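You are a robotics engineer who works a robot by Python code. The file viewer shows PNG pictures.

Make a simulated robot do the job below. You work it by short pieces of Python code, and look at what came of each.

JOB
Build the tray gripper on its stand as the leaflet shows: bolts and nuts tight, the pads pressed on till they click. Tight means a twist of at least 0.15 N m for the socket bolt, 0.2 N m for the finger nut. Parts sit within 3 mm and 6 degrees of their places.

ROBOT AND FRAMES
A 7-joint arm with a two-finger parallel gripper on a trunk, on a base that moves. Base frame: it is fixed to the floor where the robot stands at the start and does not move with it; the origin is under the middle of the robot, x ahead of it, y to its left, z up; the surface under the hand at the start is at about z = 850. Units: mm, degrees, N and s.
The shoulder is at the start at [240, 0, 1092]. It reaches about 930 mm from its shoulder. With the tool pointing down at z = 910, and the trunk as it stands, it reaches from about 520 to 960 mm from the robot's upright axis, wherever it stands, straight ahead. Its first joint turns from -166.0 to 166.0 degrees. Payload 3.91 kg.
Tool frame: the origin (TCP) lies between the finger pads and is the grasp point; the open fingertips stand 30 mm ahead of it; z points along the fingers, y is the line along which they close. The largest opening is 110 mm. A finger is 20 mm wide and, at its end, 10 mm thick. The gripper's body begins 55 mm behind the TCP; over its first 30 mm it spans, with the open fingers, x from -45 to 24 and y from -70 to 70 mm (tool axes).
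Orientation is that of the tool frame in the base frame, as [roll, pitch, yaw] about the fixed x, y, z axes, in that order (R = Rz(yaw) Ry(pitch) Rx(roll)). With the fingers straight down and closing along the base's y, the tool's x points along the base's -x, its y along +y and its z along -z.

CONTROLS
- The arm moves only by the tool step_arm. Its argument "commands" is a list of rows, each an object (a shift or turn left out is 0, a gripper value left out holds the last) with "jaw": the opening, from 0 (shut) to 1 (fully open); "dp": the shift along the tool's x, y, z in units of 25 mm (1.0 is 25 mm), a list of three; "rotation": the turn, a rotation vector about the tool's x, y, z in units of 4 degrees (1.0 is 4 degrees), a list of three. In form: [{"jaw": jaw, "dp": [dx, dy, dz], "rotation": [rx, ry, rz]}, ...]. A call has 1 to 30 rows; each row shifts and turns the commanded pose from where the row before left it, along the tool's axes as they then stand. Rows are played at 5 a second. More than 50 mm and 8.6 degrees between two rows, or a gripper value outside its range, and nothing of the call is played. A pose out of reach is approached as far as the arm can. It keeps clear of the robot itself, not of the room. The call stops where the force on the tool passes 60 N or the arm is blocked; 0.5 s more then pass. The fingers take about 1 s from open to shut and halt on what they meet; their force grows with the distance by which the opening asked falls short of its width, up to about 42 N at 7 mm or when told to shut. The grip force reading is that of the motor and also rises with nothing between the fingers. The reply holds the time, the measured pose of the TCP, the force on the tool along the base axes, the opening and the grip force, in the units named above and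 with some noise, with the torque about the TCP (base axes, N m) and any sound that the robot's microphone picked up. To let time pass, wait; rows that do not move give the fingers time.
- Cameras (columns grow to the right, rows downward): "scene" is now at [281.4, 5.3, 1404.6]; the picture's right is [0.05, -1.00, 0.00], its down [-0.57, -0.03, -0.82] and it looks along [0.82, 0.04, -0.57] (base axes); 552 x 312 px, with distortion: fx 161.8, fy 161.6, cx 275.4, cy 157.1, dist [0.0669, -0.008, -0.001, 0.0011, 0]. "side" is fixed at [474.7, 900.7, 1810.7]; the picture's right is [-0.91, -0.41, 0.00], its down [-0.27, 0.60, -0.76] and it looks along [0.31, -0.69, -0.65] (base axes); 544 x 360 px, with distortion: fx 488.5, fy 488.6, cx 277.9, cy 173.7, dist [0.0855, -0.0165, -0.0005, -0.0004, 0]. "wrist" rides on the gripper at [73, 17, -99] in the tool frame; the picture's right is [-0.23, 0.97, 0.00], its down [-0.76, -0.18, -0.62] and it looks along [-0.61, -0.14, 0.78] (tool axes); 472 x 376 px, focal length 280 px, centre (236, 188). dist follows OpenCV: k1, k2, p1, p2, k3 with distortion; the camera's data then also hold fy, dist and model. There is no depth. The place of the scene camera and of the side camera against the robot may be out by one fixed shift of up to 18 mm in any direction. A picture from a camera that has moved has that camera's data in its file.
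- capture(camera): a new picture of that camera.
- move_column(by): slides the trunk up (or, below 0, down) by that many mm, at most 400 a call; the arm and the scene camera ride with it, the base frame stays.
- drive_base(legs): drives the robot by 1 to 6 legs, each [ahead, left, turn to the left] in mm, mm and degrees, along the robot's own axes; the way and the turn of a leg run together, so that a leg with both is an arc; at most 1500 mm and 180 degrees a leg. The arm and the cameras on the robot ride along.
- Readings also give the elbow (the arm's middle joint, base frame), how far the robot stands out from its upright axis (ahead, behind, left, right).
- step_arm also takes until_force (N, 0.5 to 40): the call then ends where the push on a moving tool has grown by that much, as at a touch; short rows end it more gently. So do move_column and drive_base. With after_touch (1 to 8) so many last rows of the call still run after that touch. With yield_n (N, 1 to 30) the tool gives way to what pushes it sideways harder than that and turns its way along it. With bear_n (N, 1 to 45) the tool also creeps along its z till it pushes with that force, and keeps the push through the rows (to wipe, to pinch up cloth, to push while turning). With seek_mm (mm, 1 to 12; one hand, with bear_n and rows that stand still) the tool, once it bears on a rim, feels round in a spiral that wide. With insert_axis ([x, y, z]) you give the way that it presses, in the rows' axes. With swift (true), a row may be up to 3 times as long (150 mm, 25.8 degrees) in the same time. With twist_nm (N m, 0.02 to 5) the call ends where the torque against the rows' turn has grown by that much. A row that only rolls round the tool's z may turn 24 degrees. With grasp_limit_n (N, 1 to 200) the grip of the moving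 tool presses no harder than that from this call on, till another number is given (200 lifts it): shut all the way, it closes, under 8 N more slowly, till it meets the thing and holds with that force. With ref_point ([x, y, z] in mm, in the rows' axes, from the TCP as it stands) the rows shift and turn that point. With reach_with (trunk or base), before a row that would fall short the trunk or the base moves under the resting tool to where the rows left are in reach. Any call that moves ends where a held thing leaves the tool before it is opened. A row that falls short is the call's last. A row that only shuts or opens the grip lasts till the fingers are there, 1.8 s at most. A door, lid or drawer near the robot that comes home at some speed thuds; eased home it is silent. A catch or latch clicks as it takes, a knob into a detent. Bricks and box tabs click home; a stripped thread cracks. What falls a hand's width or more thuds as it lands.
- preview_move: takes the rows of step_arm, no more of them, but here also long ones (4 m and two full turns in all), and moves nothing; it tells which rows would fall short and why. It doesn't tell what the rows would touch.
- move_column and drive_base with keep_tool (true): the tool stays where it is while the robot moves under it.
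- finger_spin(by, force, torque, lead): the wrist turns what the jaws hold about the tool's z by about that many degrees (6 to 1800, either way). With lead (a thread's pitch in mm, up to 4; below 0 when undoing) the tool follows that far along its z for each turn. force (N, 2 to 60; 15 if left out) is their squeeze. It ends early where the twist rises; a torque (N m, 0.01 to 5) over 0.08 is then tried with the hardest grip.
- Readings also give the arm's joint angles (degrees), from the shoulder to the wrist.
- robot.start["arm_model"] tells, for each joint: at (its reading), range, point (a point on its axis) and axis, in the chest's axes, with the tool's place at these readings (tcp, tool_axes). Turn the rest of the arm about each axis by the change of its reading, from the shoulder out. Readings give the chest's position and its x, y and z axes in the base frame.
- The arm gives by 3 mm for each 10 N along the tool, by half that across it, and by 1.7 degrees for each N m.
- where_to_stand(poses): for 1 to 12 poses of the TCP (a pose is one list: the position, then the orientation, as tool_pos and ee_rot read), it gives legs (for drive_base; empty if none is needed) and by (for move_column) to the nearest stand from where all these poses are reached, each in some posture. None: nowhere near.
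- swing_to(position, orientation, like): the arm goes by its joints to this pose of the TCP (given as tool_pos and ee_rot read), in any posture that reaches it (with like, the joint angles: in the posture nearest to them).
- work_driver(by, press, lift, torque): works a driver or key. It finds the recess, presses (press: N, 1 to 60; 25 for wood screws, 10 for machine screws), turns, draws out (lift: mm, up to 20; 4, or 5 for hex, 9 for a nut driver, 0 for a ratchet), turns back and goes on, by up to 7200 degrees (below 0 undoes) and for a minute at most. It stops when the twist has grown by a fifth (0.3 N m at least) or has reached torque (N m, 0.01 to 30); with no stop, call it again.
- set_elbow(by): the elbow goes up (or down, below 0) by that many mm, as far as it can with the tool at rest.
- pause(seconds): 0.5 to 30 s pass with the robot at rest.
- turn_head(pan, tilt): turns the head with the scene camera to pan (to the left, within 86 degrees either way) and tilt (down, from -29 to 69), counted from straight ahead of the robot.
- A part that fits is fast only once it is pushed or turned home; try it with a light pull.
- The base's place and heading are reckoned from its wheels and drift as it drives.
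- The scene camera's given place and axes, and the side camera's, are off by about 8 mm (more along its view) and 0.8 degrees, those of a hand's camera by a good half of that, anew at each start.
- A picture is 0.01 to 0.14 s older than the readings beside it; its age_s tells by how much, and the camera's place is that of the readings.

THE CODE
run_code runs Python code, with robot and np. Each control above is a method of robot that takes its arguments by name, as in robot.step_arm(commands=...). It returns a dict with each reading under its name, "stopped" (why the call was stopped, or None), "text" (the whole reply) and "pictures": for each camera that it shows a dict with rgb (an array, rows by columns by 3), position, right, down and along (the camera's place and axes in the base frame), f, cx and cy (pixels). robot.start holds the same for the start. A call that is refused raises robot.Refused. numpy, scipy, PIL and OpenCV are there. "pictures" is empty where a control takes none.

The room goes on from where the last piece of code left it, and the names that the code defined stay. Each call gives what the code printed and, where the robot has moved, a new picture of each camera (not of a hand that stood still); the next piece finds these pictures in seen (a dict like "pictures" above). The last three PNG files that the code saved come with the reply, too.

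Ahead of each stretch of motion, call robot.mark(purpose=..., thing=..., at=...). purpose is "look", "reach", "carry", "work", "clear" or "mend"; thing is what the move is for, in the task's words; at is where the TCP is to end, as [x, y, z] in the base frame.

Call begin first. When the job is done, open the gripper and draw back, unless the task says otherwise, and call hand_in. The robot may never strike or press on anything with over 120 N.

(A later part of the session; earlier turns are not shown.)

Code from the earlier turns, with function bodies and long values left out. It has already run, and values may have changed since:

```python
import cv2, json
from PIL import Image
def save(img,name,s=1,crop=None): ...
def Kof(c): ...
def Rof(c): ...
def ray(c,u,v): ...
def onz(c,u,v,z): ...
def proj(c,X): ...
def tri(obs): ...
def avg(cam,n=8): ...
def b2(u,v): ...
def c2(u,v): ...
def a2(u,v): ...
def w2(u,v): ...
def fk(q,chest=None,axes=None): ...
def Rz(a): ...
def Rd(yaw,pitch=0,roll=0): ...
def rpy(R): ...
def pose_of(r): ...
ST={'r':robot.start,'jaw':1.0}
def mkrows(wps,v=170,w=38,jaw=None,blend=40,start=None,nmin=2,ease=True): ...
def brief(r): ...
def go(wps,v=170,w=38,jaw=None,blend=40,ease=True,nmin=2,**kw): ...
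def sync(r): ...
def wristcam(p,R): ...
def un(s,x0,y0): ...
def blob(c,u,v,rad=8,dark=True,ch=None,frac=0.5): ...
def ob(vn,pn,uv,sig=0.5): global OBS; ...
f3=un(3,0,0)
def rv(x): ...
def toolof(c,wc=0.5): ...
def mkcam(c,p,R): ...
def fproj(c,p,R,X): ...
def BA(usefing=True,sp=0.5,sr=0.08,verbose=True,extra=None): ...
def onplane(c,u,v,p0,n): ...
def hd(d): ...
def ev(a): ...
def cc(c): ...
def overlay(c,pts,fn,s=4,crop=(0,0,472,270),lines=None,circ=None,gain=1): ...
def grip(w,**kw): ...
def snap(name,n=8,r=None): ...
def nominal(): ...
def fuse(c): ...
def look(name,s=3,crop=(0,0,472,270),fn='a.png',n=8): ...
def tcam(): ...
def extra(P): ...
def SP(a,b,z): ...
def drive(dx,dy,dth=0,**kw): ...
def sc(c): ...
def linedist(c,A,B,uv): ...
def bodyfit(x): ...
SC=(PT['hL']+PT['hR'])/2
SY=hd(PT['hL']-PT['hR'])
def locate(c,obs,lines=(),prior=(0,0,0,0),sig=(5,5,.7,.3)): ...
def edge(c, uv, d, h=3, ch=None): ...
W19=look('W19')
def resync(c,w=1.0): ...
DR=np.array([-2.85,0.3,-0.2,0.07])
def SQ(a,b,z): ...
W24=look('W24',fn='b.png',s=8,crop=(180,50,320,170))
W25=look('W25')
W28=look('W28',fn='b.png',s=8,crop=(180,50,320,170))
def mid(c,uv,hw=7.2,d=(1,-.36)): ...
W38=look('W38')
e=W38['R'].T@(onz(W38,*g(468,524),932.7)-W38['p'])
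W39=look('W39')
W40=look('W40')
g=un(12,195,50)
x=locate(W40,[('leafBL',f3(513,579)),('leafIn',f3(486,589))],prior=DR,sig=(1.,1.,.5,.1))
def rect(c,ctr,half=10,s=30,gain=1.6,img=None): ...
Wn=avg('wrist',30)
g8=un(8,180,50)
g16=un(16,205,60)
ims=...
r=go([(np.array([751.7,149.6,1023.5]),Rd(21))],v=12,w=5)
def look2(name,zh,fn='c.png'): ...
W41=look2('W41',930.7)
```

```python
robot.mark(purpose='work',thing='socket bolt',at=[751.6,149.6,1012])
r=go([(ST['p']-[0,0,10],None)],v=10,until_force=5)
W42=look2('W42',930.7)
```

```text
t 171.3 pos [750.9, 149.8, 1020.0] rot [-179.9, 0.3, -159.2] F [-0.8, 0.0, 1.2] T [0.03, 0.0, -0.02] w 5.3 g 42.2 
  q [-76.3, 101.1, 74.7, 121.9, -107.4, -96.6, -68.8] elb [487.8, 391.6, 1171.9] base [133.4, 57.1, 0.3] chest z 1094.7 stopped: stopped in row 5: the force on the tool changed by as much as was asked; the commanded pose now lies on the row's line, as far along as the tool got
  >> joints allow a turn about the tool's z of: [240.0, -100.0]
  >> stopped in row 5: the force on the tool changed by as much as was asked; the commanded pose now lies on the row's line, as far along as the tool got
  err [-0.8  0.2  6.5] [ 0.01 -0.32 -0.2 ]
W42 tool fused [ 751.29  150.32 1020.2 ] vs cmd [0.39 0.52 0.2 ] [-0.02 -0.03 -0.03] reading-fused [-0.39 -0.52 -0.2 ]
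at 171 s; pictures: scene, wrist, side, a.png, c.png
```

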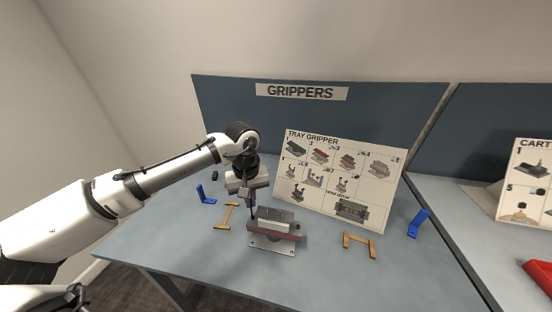

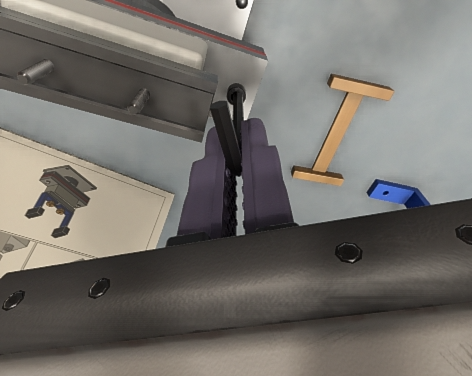

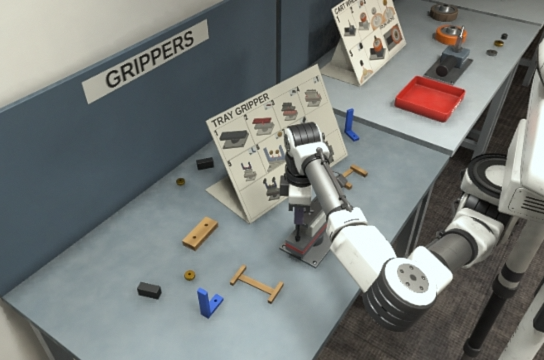

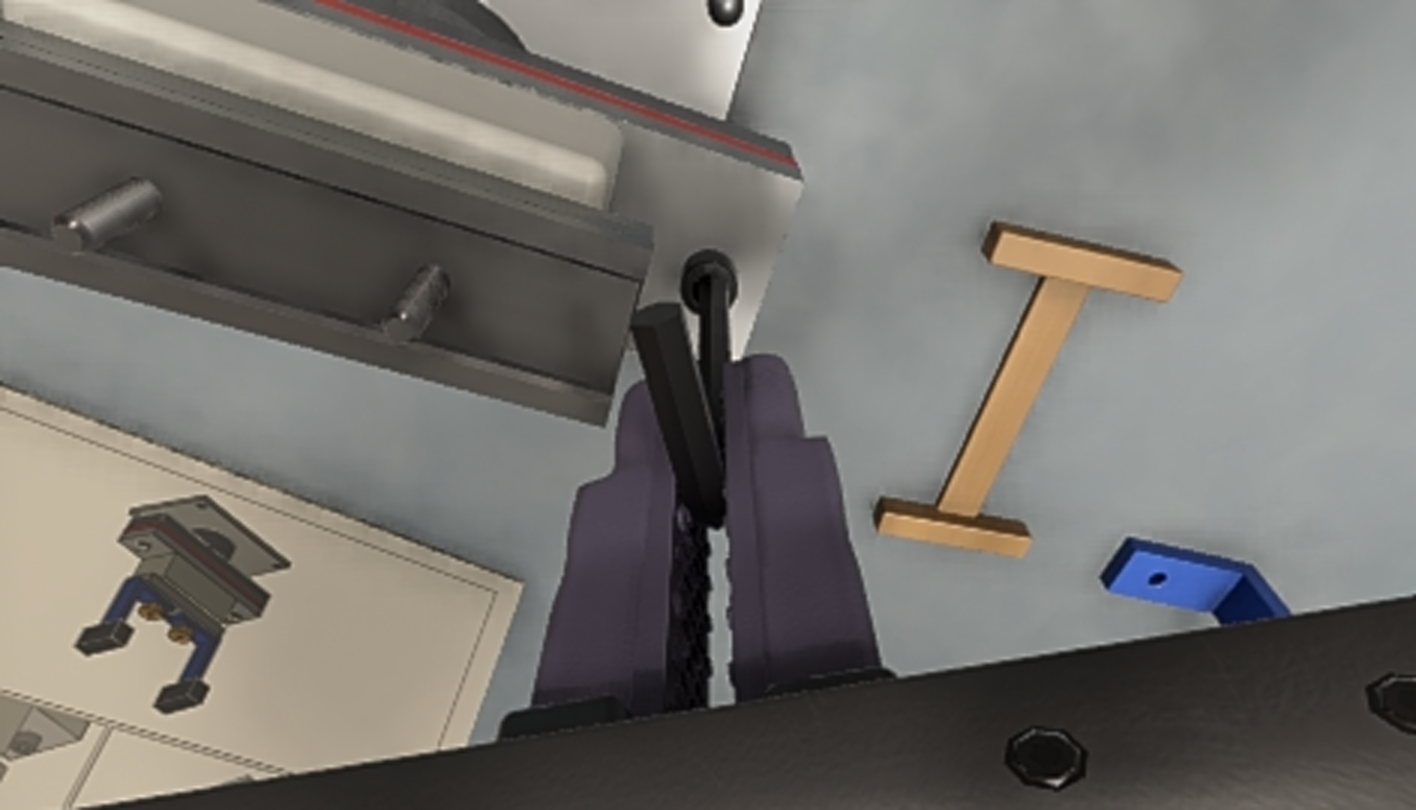

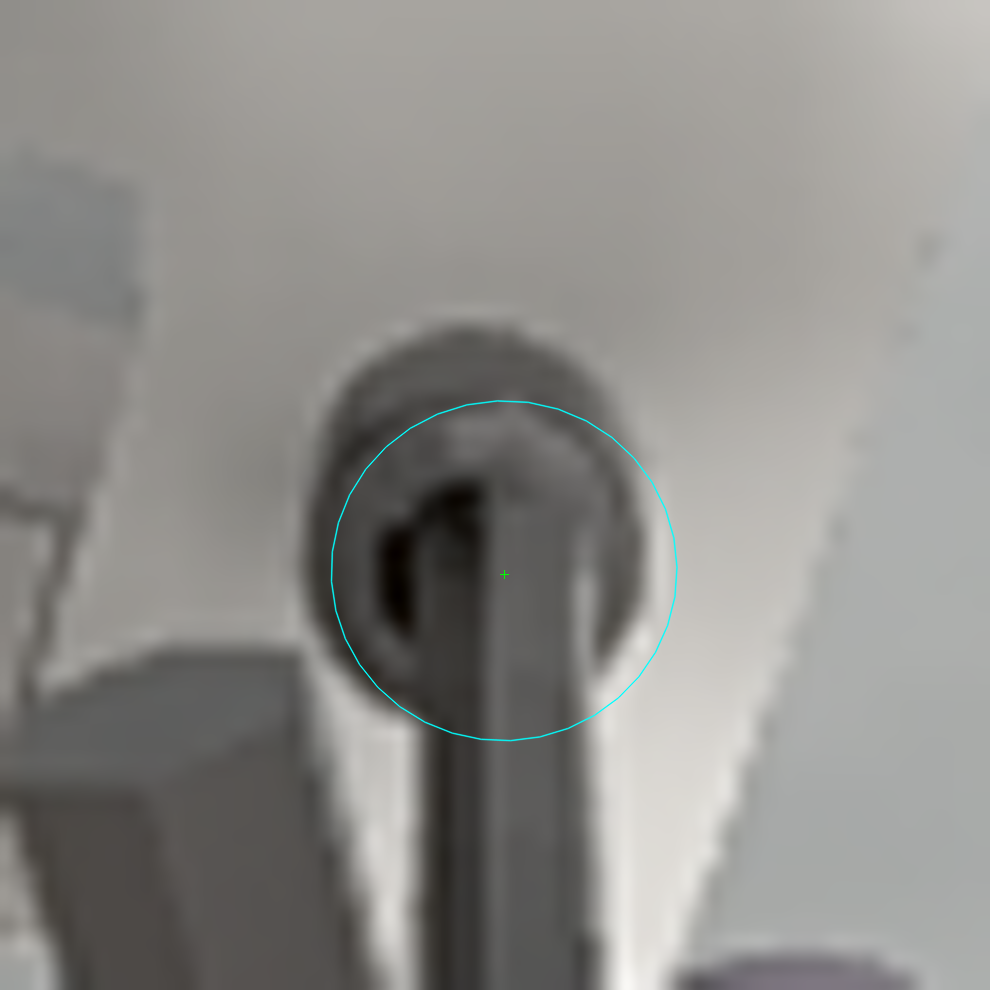

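```python
rows=[{'dp':[0,-0.4/25,0]}]*3+[{'dp':[0,0,0]}]*3
r=robot.step_arm(commands=rows,bear_n=3);sync(r)
W43=look2('W43',930.3)
```

```text
t 172.7 pos [752.7, 149.1, 1018.0] rot [180.0, 0.2, -159.2] F [0.5, 1.0, 0.2] T [0.02, 0.01, 0.01] w 5.3 g 42.1 
  q [-76.0, 101.0, 74.9, 121.9, -107.2, -96.5, -69.0] elb [488.5, 389.9, 1172.9] base [133.4, 57.1, 0.3] chest z 1094.7 stopped: None
  >> mean force: [-0.49, 0.4, 0.87]
  >> joints allow a turn about the tool's z of: [240.0, -100.0]
W43 tool fused [ 752.64  149.12 1018.8 ] vs cmd [-0.06  0.02  0.8 ] [ 0.02 -0.01 -0.05] reading-fused [ 0.06 -0.02 -0.8 ]
at 173 s; pictures: scene, wrist, side, a.png, c.png
```

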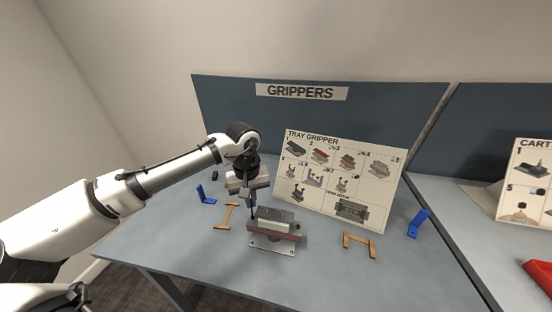

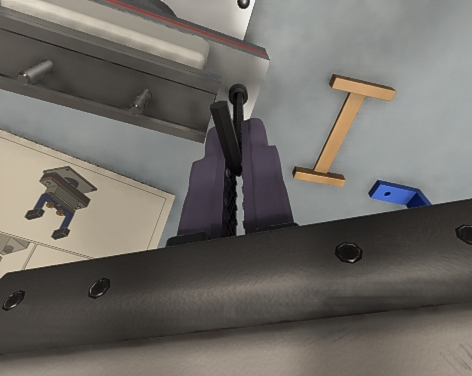

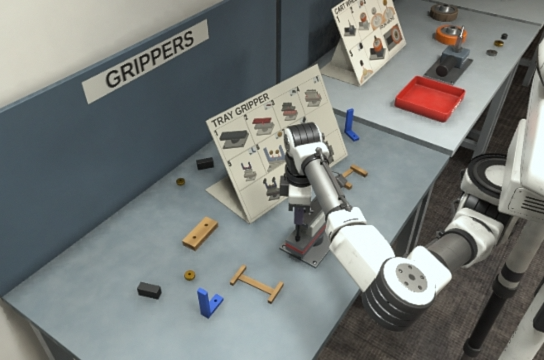

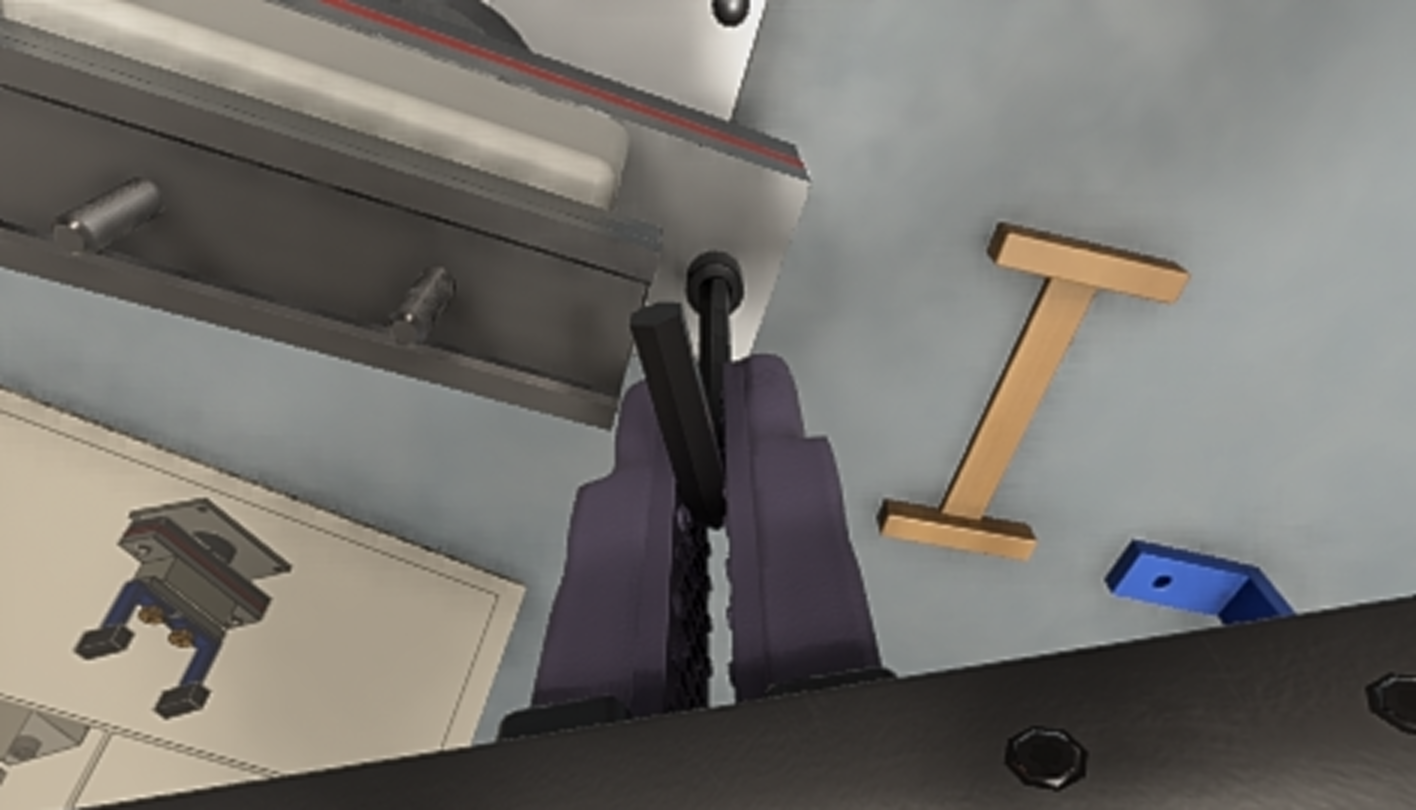

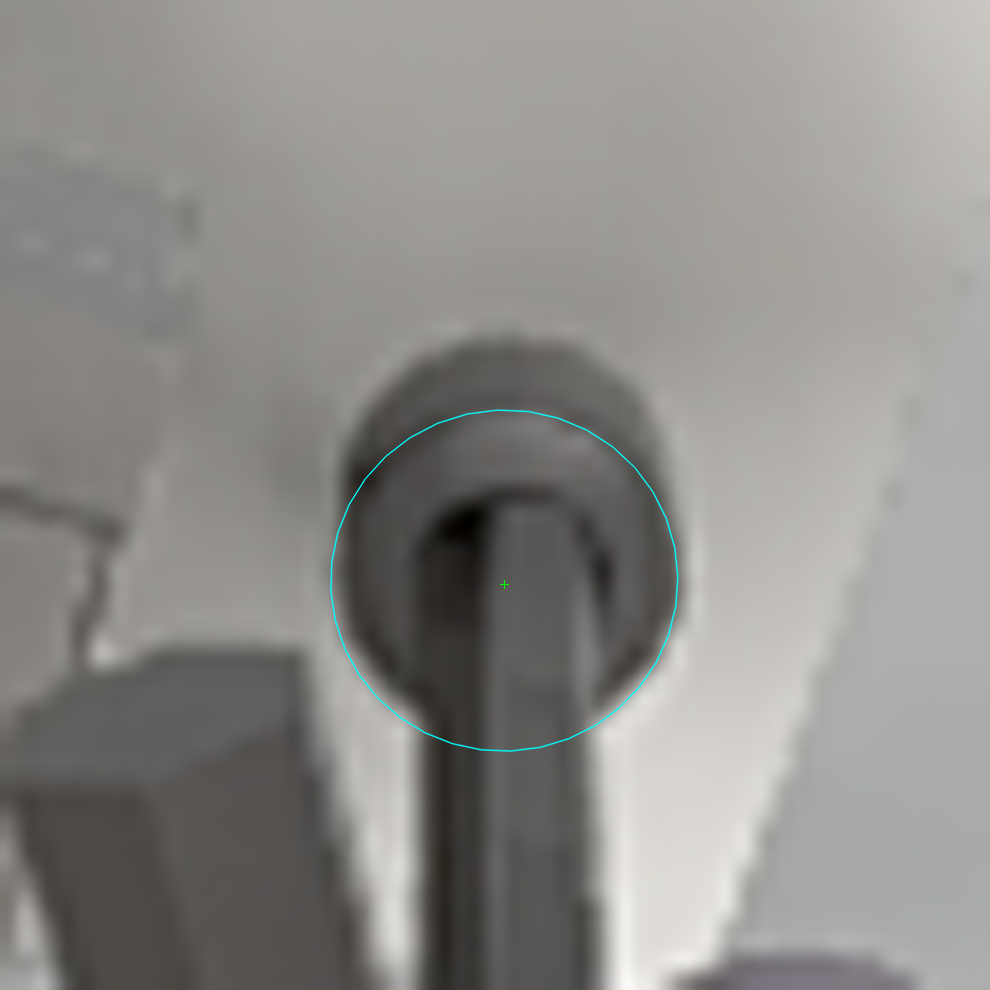

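```python
r=robot.step_arm(commands=[{'dp':[0,0,0]}]*4,bear_n=7);sync(r)
def roll(total,step=20):
    n=int(np.ceil(abs(total)/step))+1;w=np.ones(n);w[0]=w[-1]=.5;w*=total/w.sum()
    return [{'rotation':[0,0,float(a/4)]} for a in w]
r=robot.step_arm(commands=roll(210),bear_n=6,twist_nm=0.3);sync(r)
W44=look2('W44',929.5)
```

```text
t 173.7 pos [750.7, 148.4, 1015.6] rot [-179.8, 0.3, -159.2] F [0.1, 0.6, 7.1] T [-0.02, 0.01, 0.01] w 5.3 g 41.6 
  q [-76.1, 100.6, 75.3, 122.2, -106.7, -96.3, -69.1] elb [490.3, 389.9, 1166.6] base [133.4, 57.1, 0.3] chest z 1095.0 stopped: None
  >> mean force: [-0.28, 0.16, 3.09]
  >> joints allow a turn about the tool's z of: [240.0, -100.0]
t 176.6 pos [750.4, 147.9, 1015.4] rot [-179.7, 0.2, -9.0] F [-2.4, 2.0, 5.9] T [0.16, 0.12, 0.04] w 5.3 g 41.5 
  q [-68.7, 81.8, 64.3, 121.9, -96.7, -116.6, 136.3] elb [529.5, 382.9, 1057.1] base [133.4, 57.1, 0.3] chest z 1094.9 stopped: None
  >> joints allow a turn about the tool's z of: [30.0, -310.0]
W44 tool fused [ 750.09  147.9  1014.94] vs cmd [-0.31 -0.   -0.46] [ 0.04  0.04 -0.05] reading-fused [0.31 0.   0.46]
at 177 s; pictures: scene, wrist, side, a.png, c.png
```

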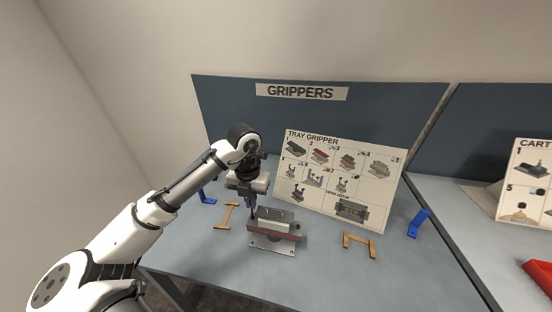

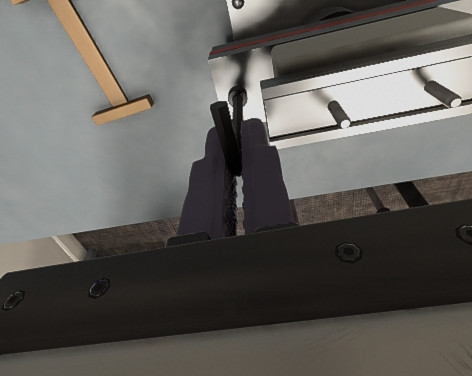

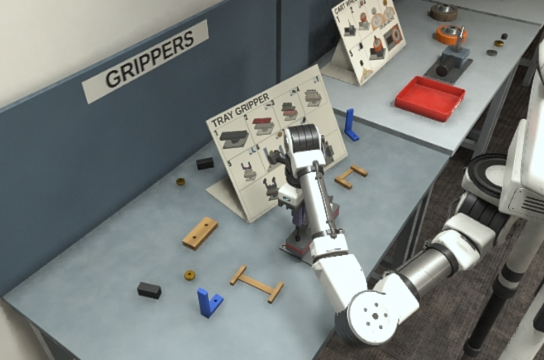

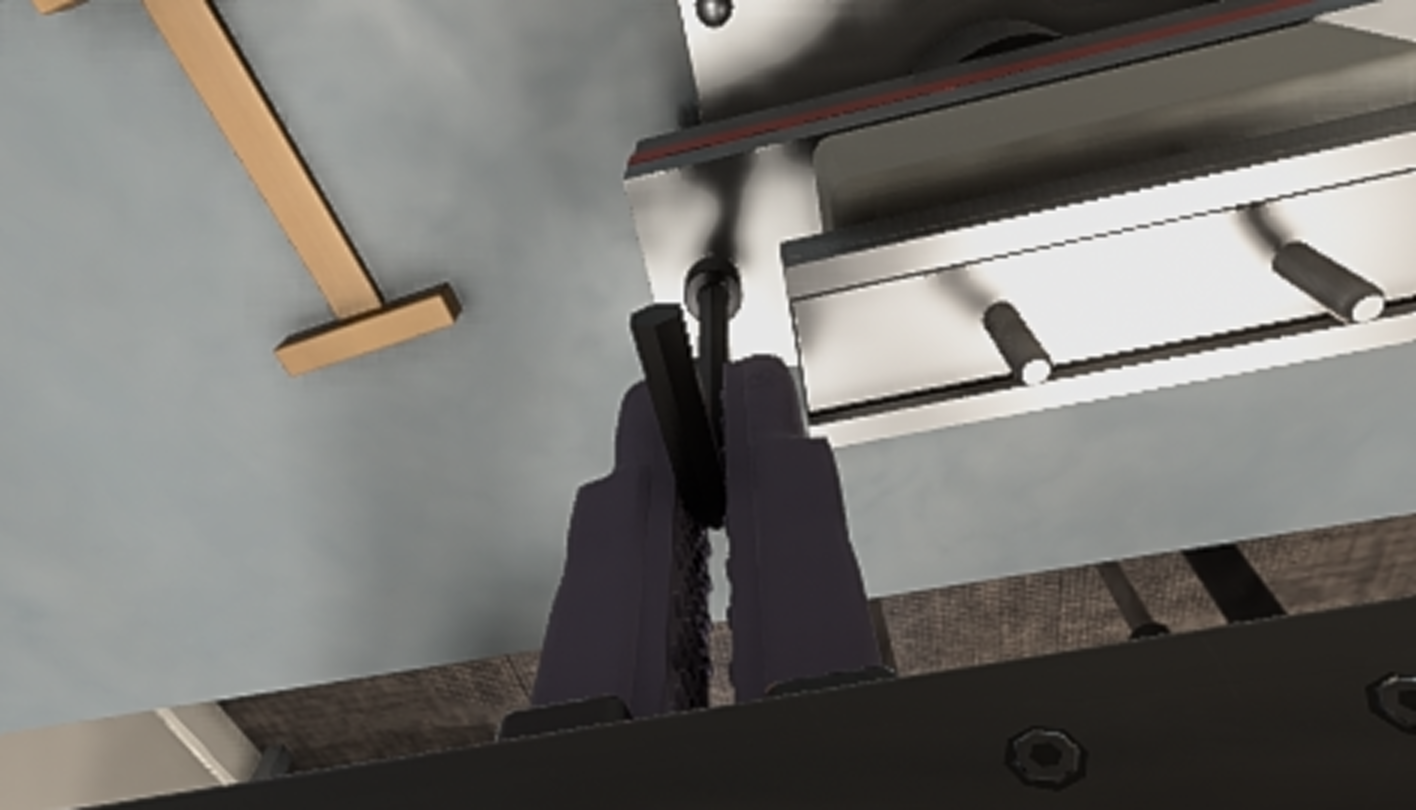

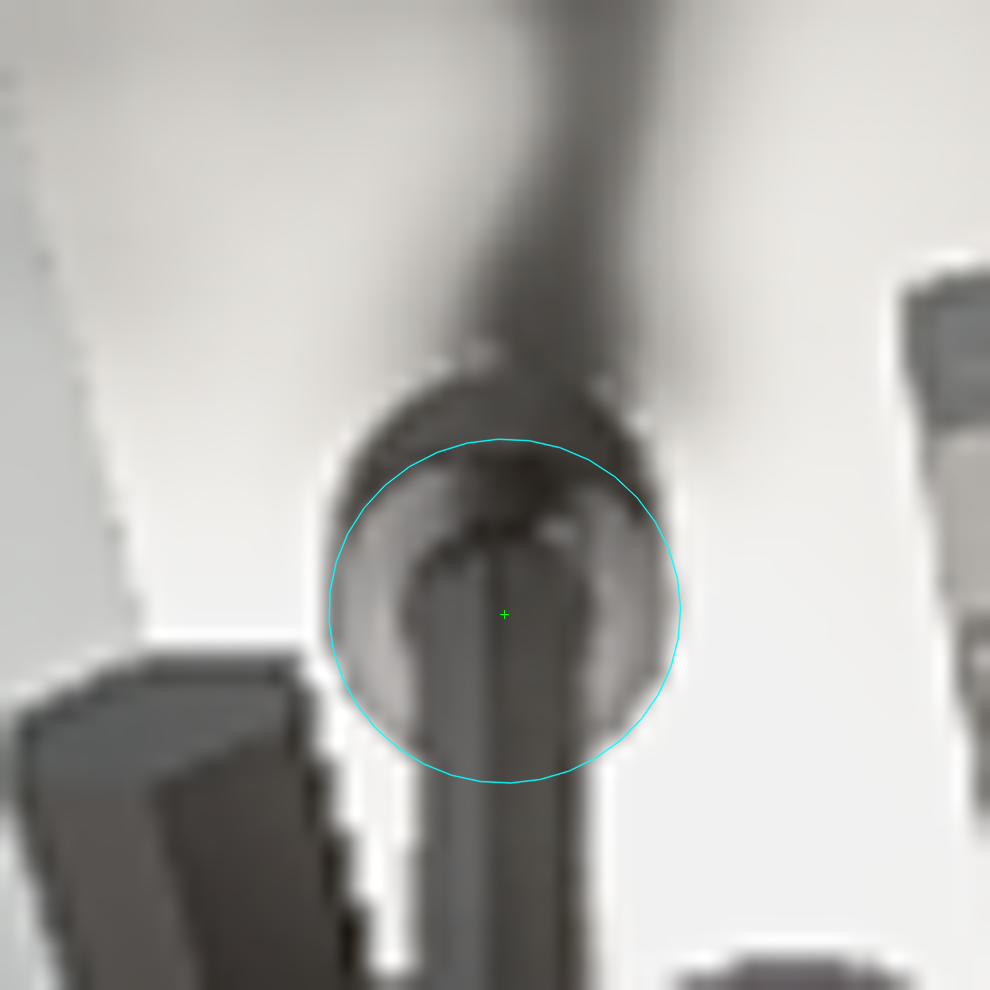

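```python
from scipy.ndimage import map_coordinates, gaussian_filter
def findhead(c,zt,rng=3.5,rad=6.45,hh=7.7):
    g=np.log(c['rgbf'].mean(2)+15);tcm=tcam();Rc=Rof(tcm)
    a1=np.radians(np.arange(-75,76,6)+12);a2=np.radians(np.r_[np.arange(90,136,6),-np.arange(90,136,6)]+12)
    A=np.r_[a1,a2];zz=np.r_[np.full(len(a1),zt+hh),np.full(len(a2),zt+.4)];N=np.c_[np.cos(A),np.sin(A),0*A]
    best=(-1e9,0,0)
    def sc_(dx,dy):
        v=[]
        for rr in (rad-.5,rad+.5):
            uv=fproj(tcm,tcm['position'],Rc,N*rr+np.c_[0*A+dx,0*A+dy,zz]);v.append(map_coordinates(g,[uv[:,1],uv[:,0]],order=1))
        return np.mean(np.tanh((v[1]-v[0])*1.5))
    best=max((sc_(dx,dy),dx,dy) for dx in np.arange(-rng,rng+.01,.35) for dy in np.arange(-rng,rng+.01,.35))
    best=max((sc_(dx,dy),dx,dy) for dx in best[1]+np.arange(-.3,.31,.05) for dy in best[2]+np.arange(-.3,.31,.05))
    return np.array(best[1:]),best[0]
for c,z in [(W38,932.7),(W39,932.7),(W41,930.3),(W42,930.3),(W43,930.3),(W44,929.6)]: print(c['name'],findhead(c,c['p'][2]-z))
r=robot.step_arm(commands=[{'dp':[0,0,-5.5/25]}]*2);sync(r)
r=robot.move_column(by=60,keep_tool=True);sync(r)
r=robot.step_arm(commands=roll(-243,23));sync(r)
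W45=look2('W45',929.6);print(findhead(W45,W45['p'][2]-929.6))
```

```text
W38 (array([ 1.1, -2.3]), np.float64(0.826414091314678))
W39 (array([-1.7,  0.4]), np.float64(0.8389724794448987))
W41 (array([-0.25, -0.05]), np.float64(0.7954514441385931))
W42 (array([ 0.25, -1.1 ]), np.float64(0.7827159361705198))
W43 (array([0.1 , 0.15]), np.float64(0.787394512588658))
W44 (array([-0.1, -0.2]), np.float64(0.7530689366826184))
t 177.3 pos [752.6, 147.5, 1023.9] rot [180.0, -0.2, -9.3] F [-0.1, 0.0, -1.1] T [0.0, 0.03, -0.01] w 5.3 g 41.6 
  q [-69.8, 84.7, 65.1, 121.7, -98.8, -113.8, 136.8] elb [525.4, 382.8, 1080.4] base [133.4, 57.1, 0.3] chest z 1097.2 stopped: None
  >> joints allow a turn about the tool's z of: [30.0, -290.0]
t 178.8 pos [751.9, 148.5, 1022.1] rot [180.0, -0.2, -9.2] F [0.6, -0.4, -0.5] T [-0.01, 0.01, 0.02] w 5.3 g 41.8 
  q [-72.0, 79.8, 71.9, 124.5, -91.6, -110.5, 138.2] elb [512.4, 389.1, 1099.3] base [133.4, 57.1, 0.3] chest z 1154.0 stopped: None
t 181.8 pos [751.6, 148.2, 1022.4] rot [-179.8, 0.1, -125.9] F [-0.6, 0.2, 0.1] T [-0.05, 0.0, 0.03] w 5.3 g 42.0 
  q [-77.1, 106.2, 86.1, 124.6, -105.4, -83.9, -101.1] elb [482.2, 388.1, 1258.6] base [133.4, 57.1, 0.3] chest z 1154.2 stopped: None
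  >> joints allow a turn about the tool's z of: [270.0, -70.0]
W45 tool fused [ 751.35  148.55 1022.37] vs cmd [-0.25  0.35 -0.03] [ 0.02  0.04 -0.04] reading-fused [ 0.25 -0.35  0.03]
(array([-1.75,  1.4 ]), np.float64(0.6059034122335311))
at 182 s; pictures: scene, wrist, side, a.png, c.png
```

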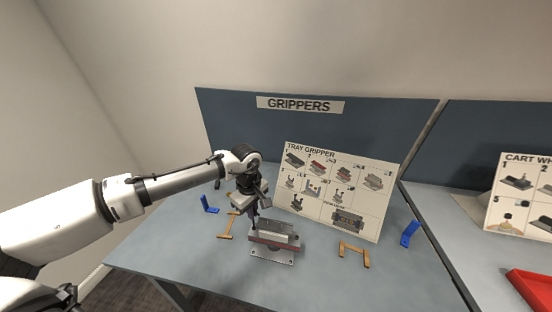

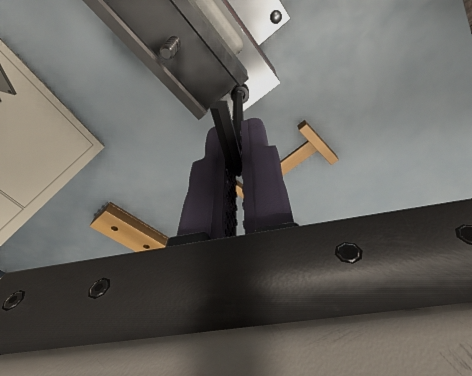

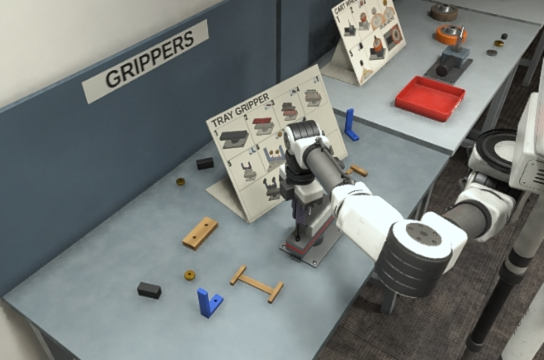

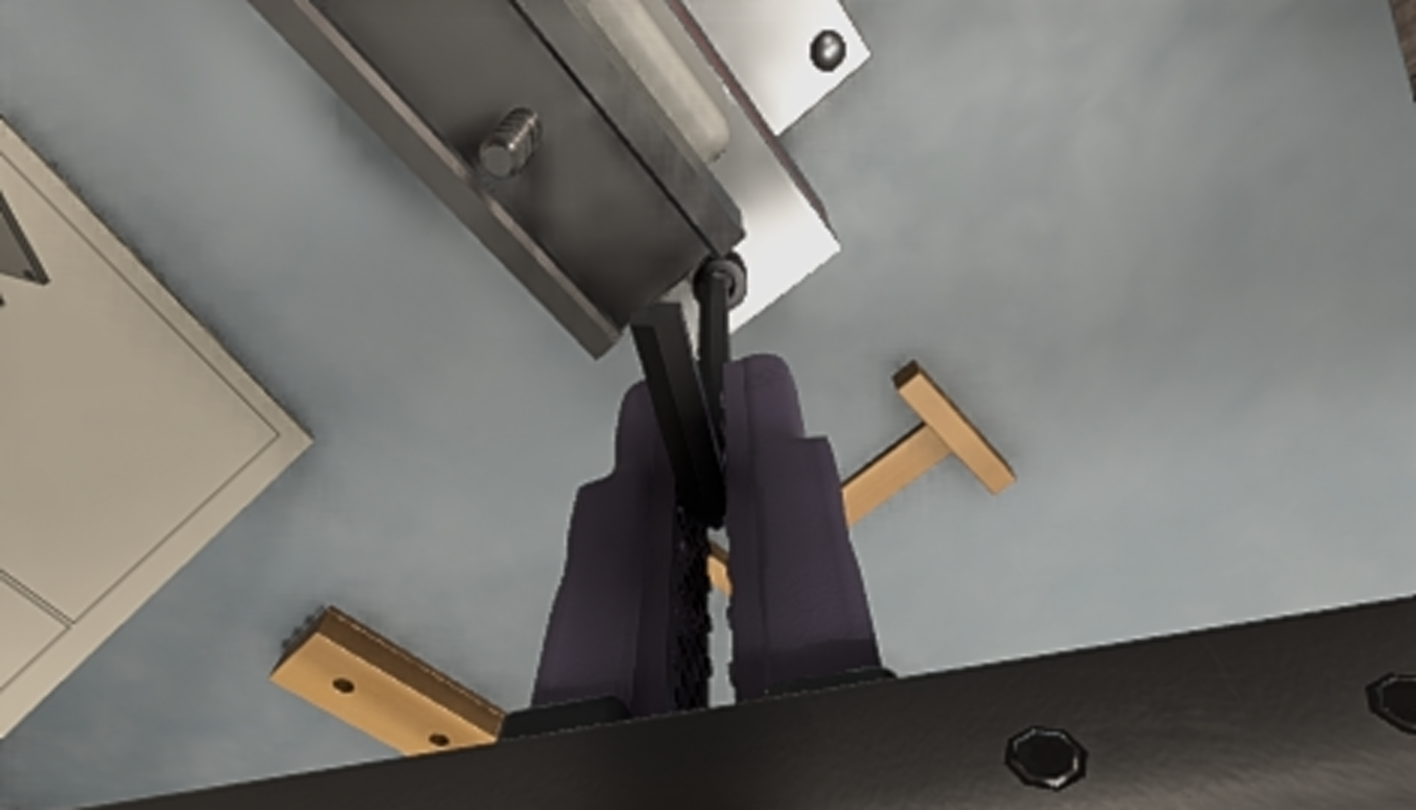

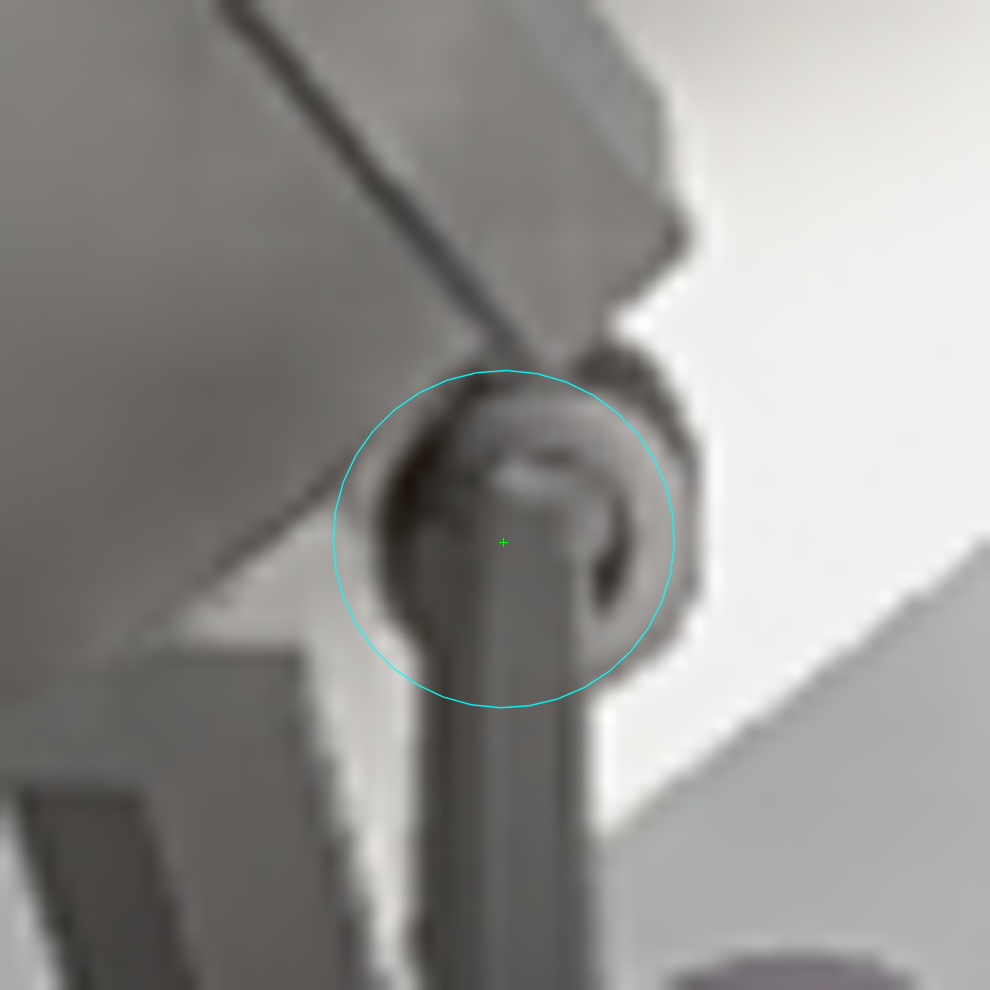

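```python
r=robot.step_arm(commands=[{'dp':[-0.4/25,1.2/25,1.5/25]}]);sync(r)
r=robot.step_arm(commands=[{'dp':[0,0,0]}]*6,bear_n=6);sync(r)
W46=look2('W46',929.6)
```

```text
t 182.4 pos [752.9, 150.2, 1021.1] rot [-179.8, 0.1, -126.1] F [-0.1, -0.6, -0.3] T [-0.01, -0.02, -0.02] w 5.3 g 42.5 
  q [-77.2, 106.0, 86.3, 124.6, -105.2, -83.8, -100.9] elb [483.0, 388.7, 1252.8] base [133.4, 57.1, 0.3] chest z 1154.2 stopped: None
  >> joints allow a turn about the tool's z of: [270.0, -70.0]
t 183.7 pos [750.4, 149.0, 1014.5] rot [-179.8, 0.2, -126.1] F [0.3, -0.6, 8.1] T [0.11, 0.01, 0.0] w 5.3 g 42.0 
  q [-77.1, 105.4, 87.2, 124.9, -104.1, -83.3, -101.2] elb [482.9, 389.9, 1250.2] base [133.4, 57.1, 0.3] chest z 1154.5 stopped: None
  >> mean force: [0.11, 0.17, 1.21]
  >> joints allow a turn about the tool's z of: [270.0, -70.0]
W46 tool fused [ 751.13  150.36 1013.73] vs cmd [ 0.73  1.36 -0.77] [ 0.05 -0.03  0.05] reading-fused [-0.73 -1.36  0.77]
at 184 s; pictures: scene, wrist, side, a.png, c.png
```

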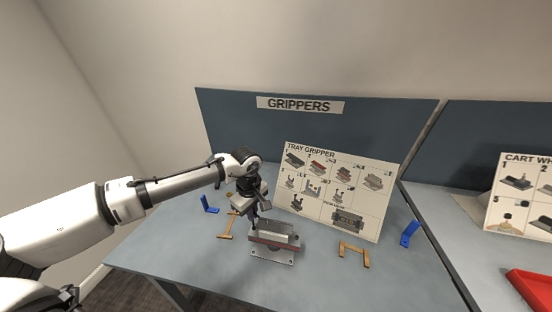

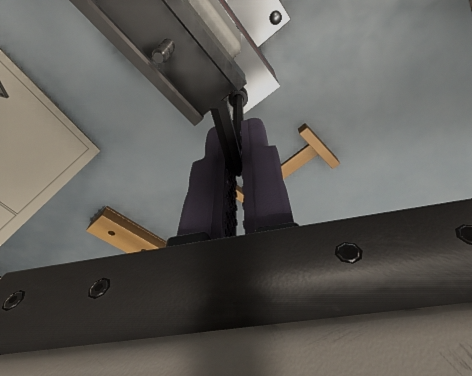

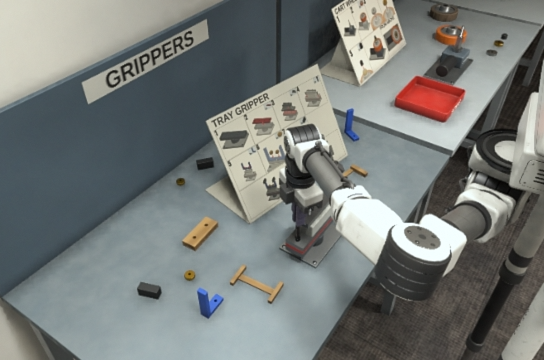

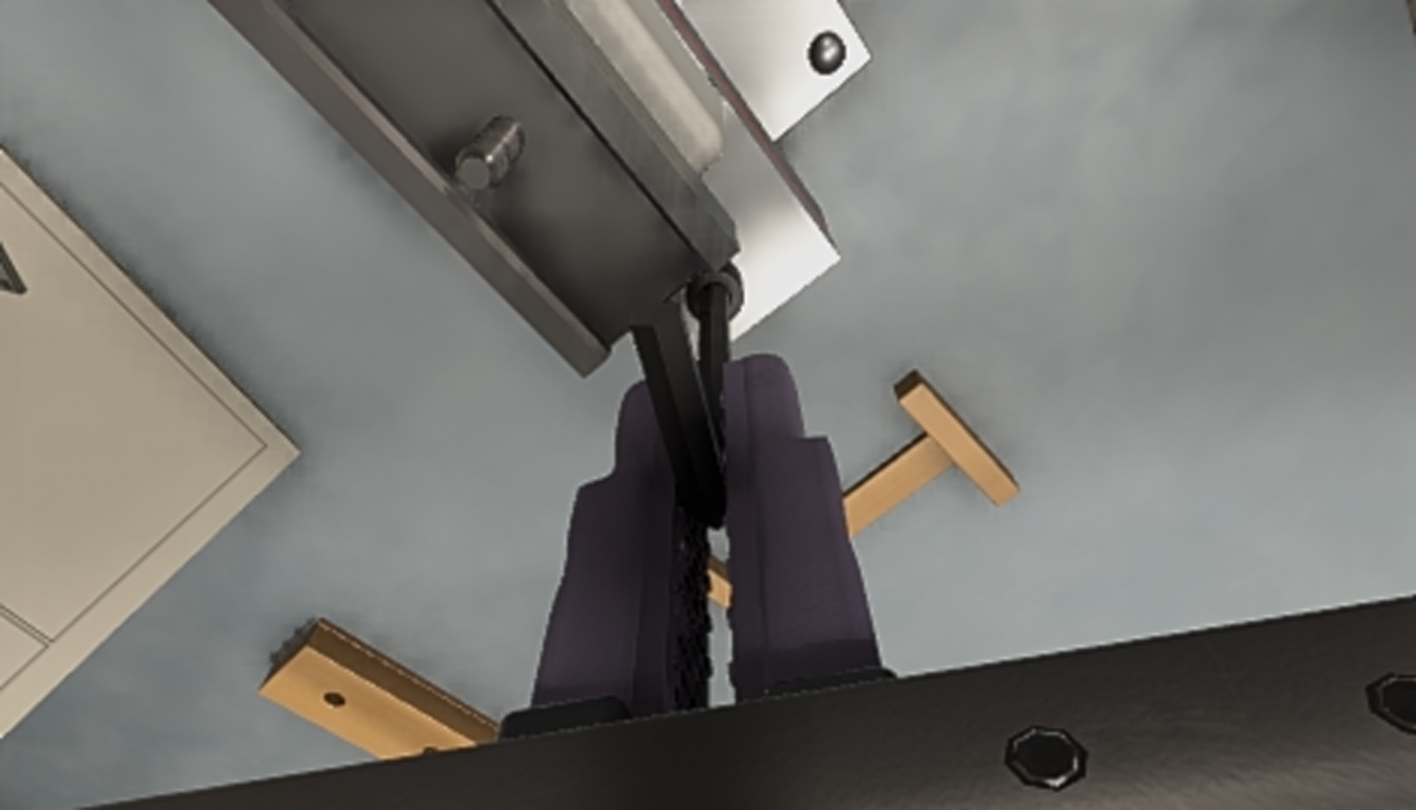

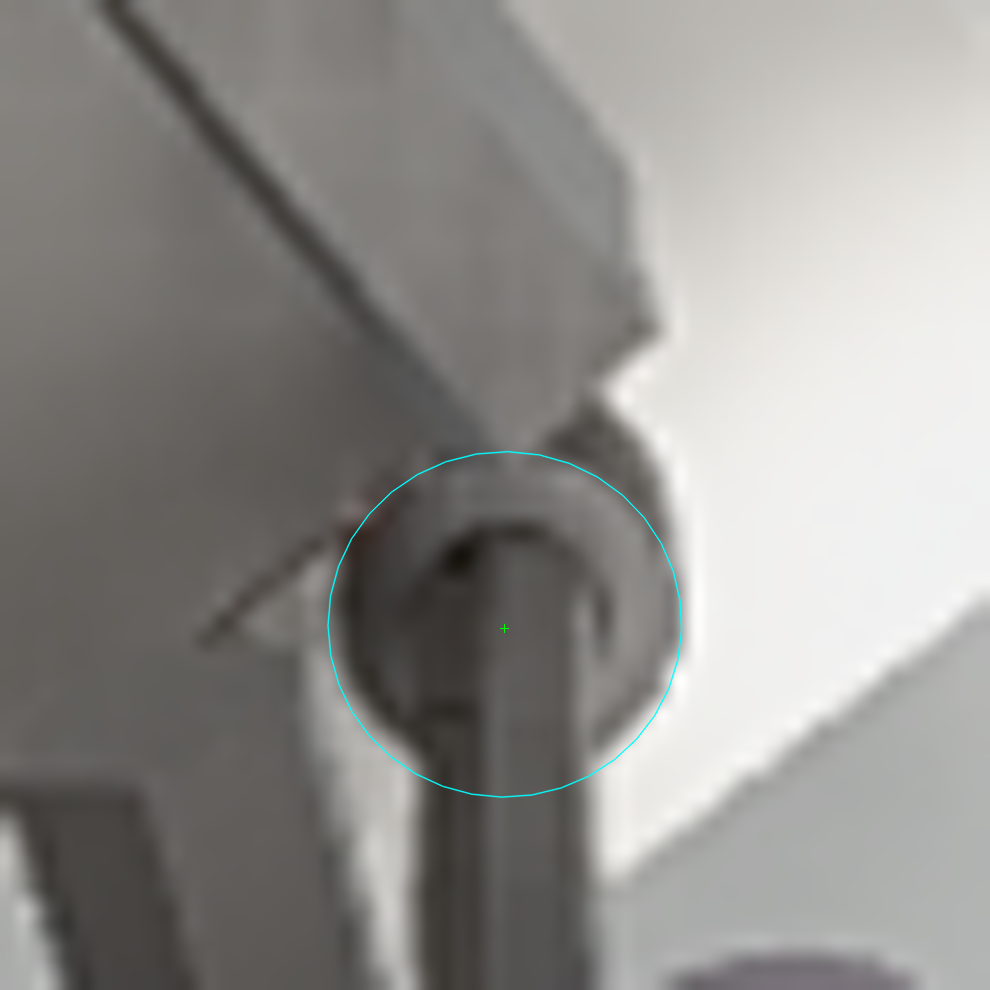

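```python
def short(r,tag=''): 
    ST['r']=r;ST['p'],ST['R']=pose_of(r)
    extra_=[l for l in r['text'].split('\n') if l.startswith(('sound','heard','mic','click')) or 'sound' in l]
    print(tag,'t',r['t'],r['tool_pos'],'yaw',round((r['ee_rot'][2])%360-180,1),'F',r['contact_force'],'T',r['ft_torque'],'w',r['width'],'q67',r['joint angles'][5:],'elbz',r['elbow'][2],r['stopped'] or '',extra_ or '');return r
def backstroke(a=243,lift=10):
    rows=[{'dp':[0,0,-lift/2/25]}]*2+[{'dp':[0,0,0]}]+roll(-a,23)
    return short(robot.step_arm(commands=rows),'back')
def seat(dx=0,dy=0,dz=1.0):
    rows=[{'dp':[dx/25,dy/25,dz/25]}]+[{'dp':[0,0,0]}]*5
    return short(robot.step_arm(commands=rows,bear_n=6),'seat')
def stroke(a=243,tw=0.2,step=20):
    return short(robot.step_arm(commands=roll(a,step),bear_n=6,twist_nm=tw),'turn')
for i in range(3):
    r=stroke()
    if r['stopped']: break
    z=r['tool_pos'][2]
    backstroke();r=seat()
    if r['tool_pos'][2]>z+2.2: print('not in');break
W47=look2('W47',ST['p'][2]-85.3)
```

```text
turn t 187.0 [751.2, 149.3, 1014.8] yaw 171.1 F [-2.0, 0.0, 4.2] T [-0.03, 0.13, -0.01] w 5.3 q67 [-104.3, 138.6] elbz 1129.3  
back t 190.4 [751.6, 148.8, 1022.0] yaw 54.0 F [0.1, -0.4, 0.4] T [0.03, 0.02, -0.02] w 5.3 q67 [-83.6, -100.9] elbz 1256.6  
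seat t 191.8 [752.4, 148.0, 1014.1] yaw 53.7 F [-0.5, 0.0, 8.1] T [0.04, 0.02, 0.02] w 5.3 q67 [-83.1, -101.1] elbz 1252.2  
turn t 195.1 [751.9, 147.7, 1013.5] yaw 171.1 F [-0.9, 0.4, 6.1] T [0.02, 0.13, -0.02] w 5.3 q67 [-104.0, 138.5] elbz 1128.5  
back t 198.5 [753.8, 147.9, 1020.4] yaw 53.8 F [0.2, 0.5, -0.6] T [-0.01, 0.04, 0.01] w 5.3 q67 [-82.8, -100.7] elbz 1258.3  
seat t 199.8 [751.6, 148.5, 1017.7] yaw 53.8 F [-0.4, 0.3, 5.4] T [0.04, -0.02, -0.03] w 5.3 q67 [-82.6, -100.9] elbz 1259.3  
not in
W47 tool fused [ 752.25  149.22 1018.09] vs cmd [0.65 0.72 0.39] [0.03 0.04 0.03] reading-fused [-0.65 -0.72 -0.39]
at 200 s; pictures: scene, wrist, side, a.png, c.png
```

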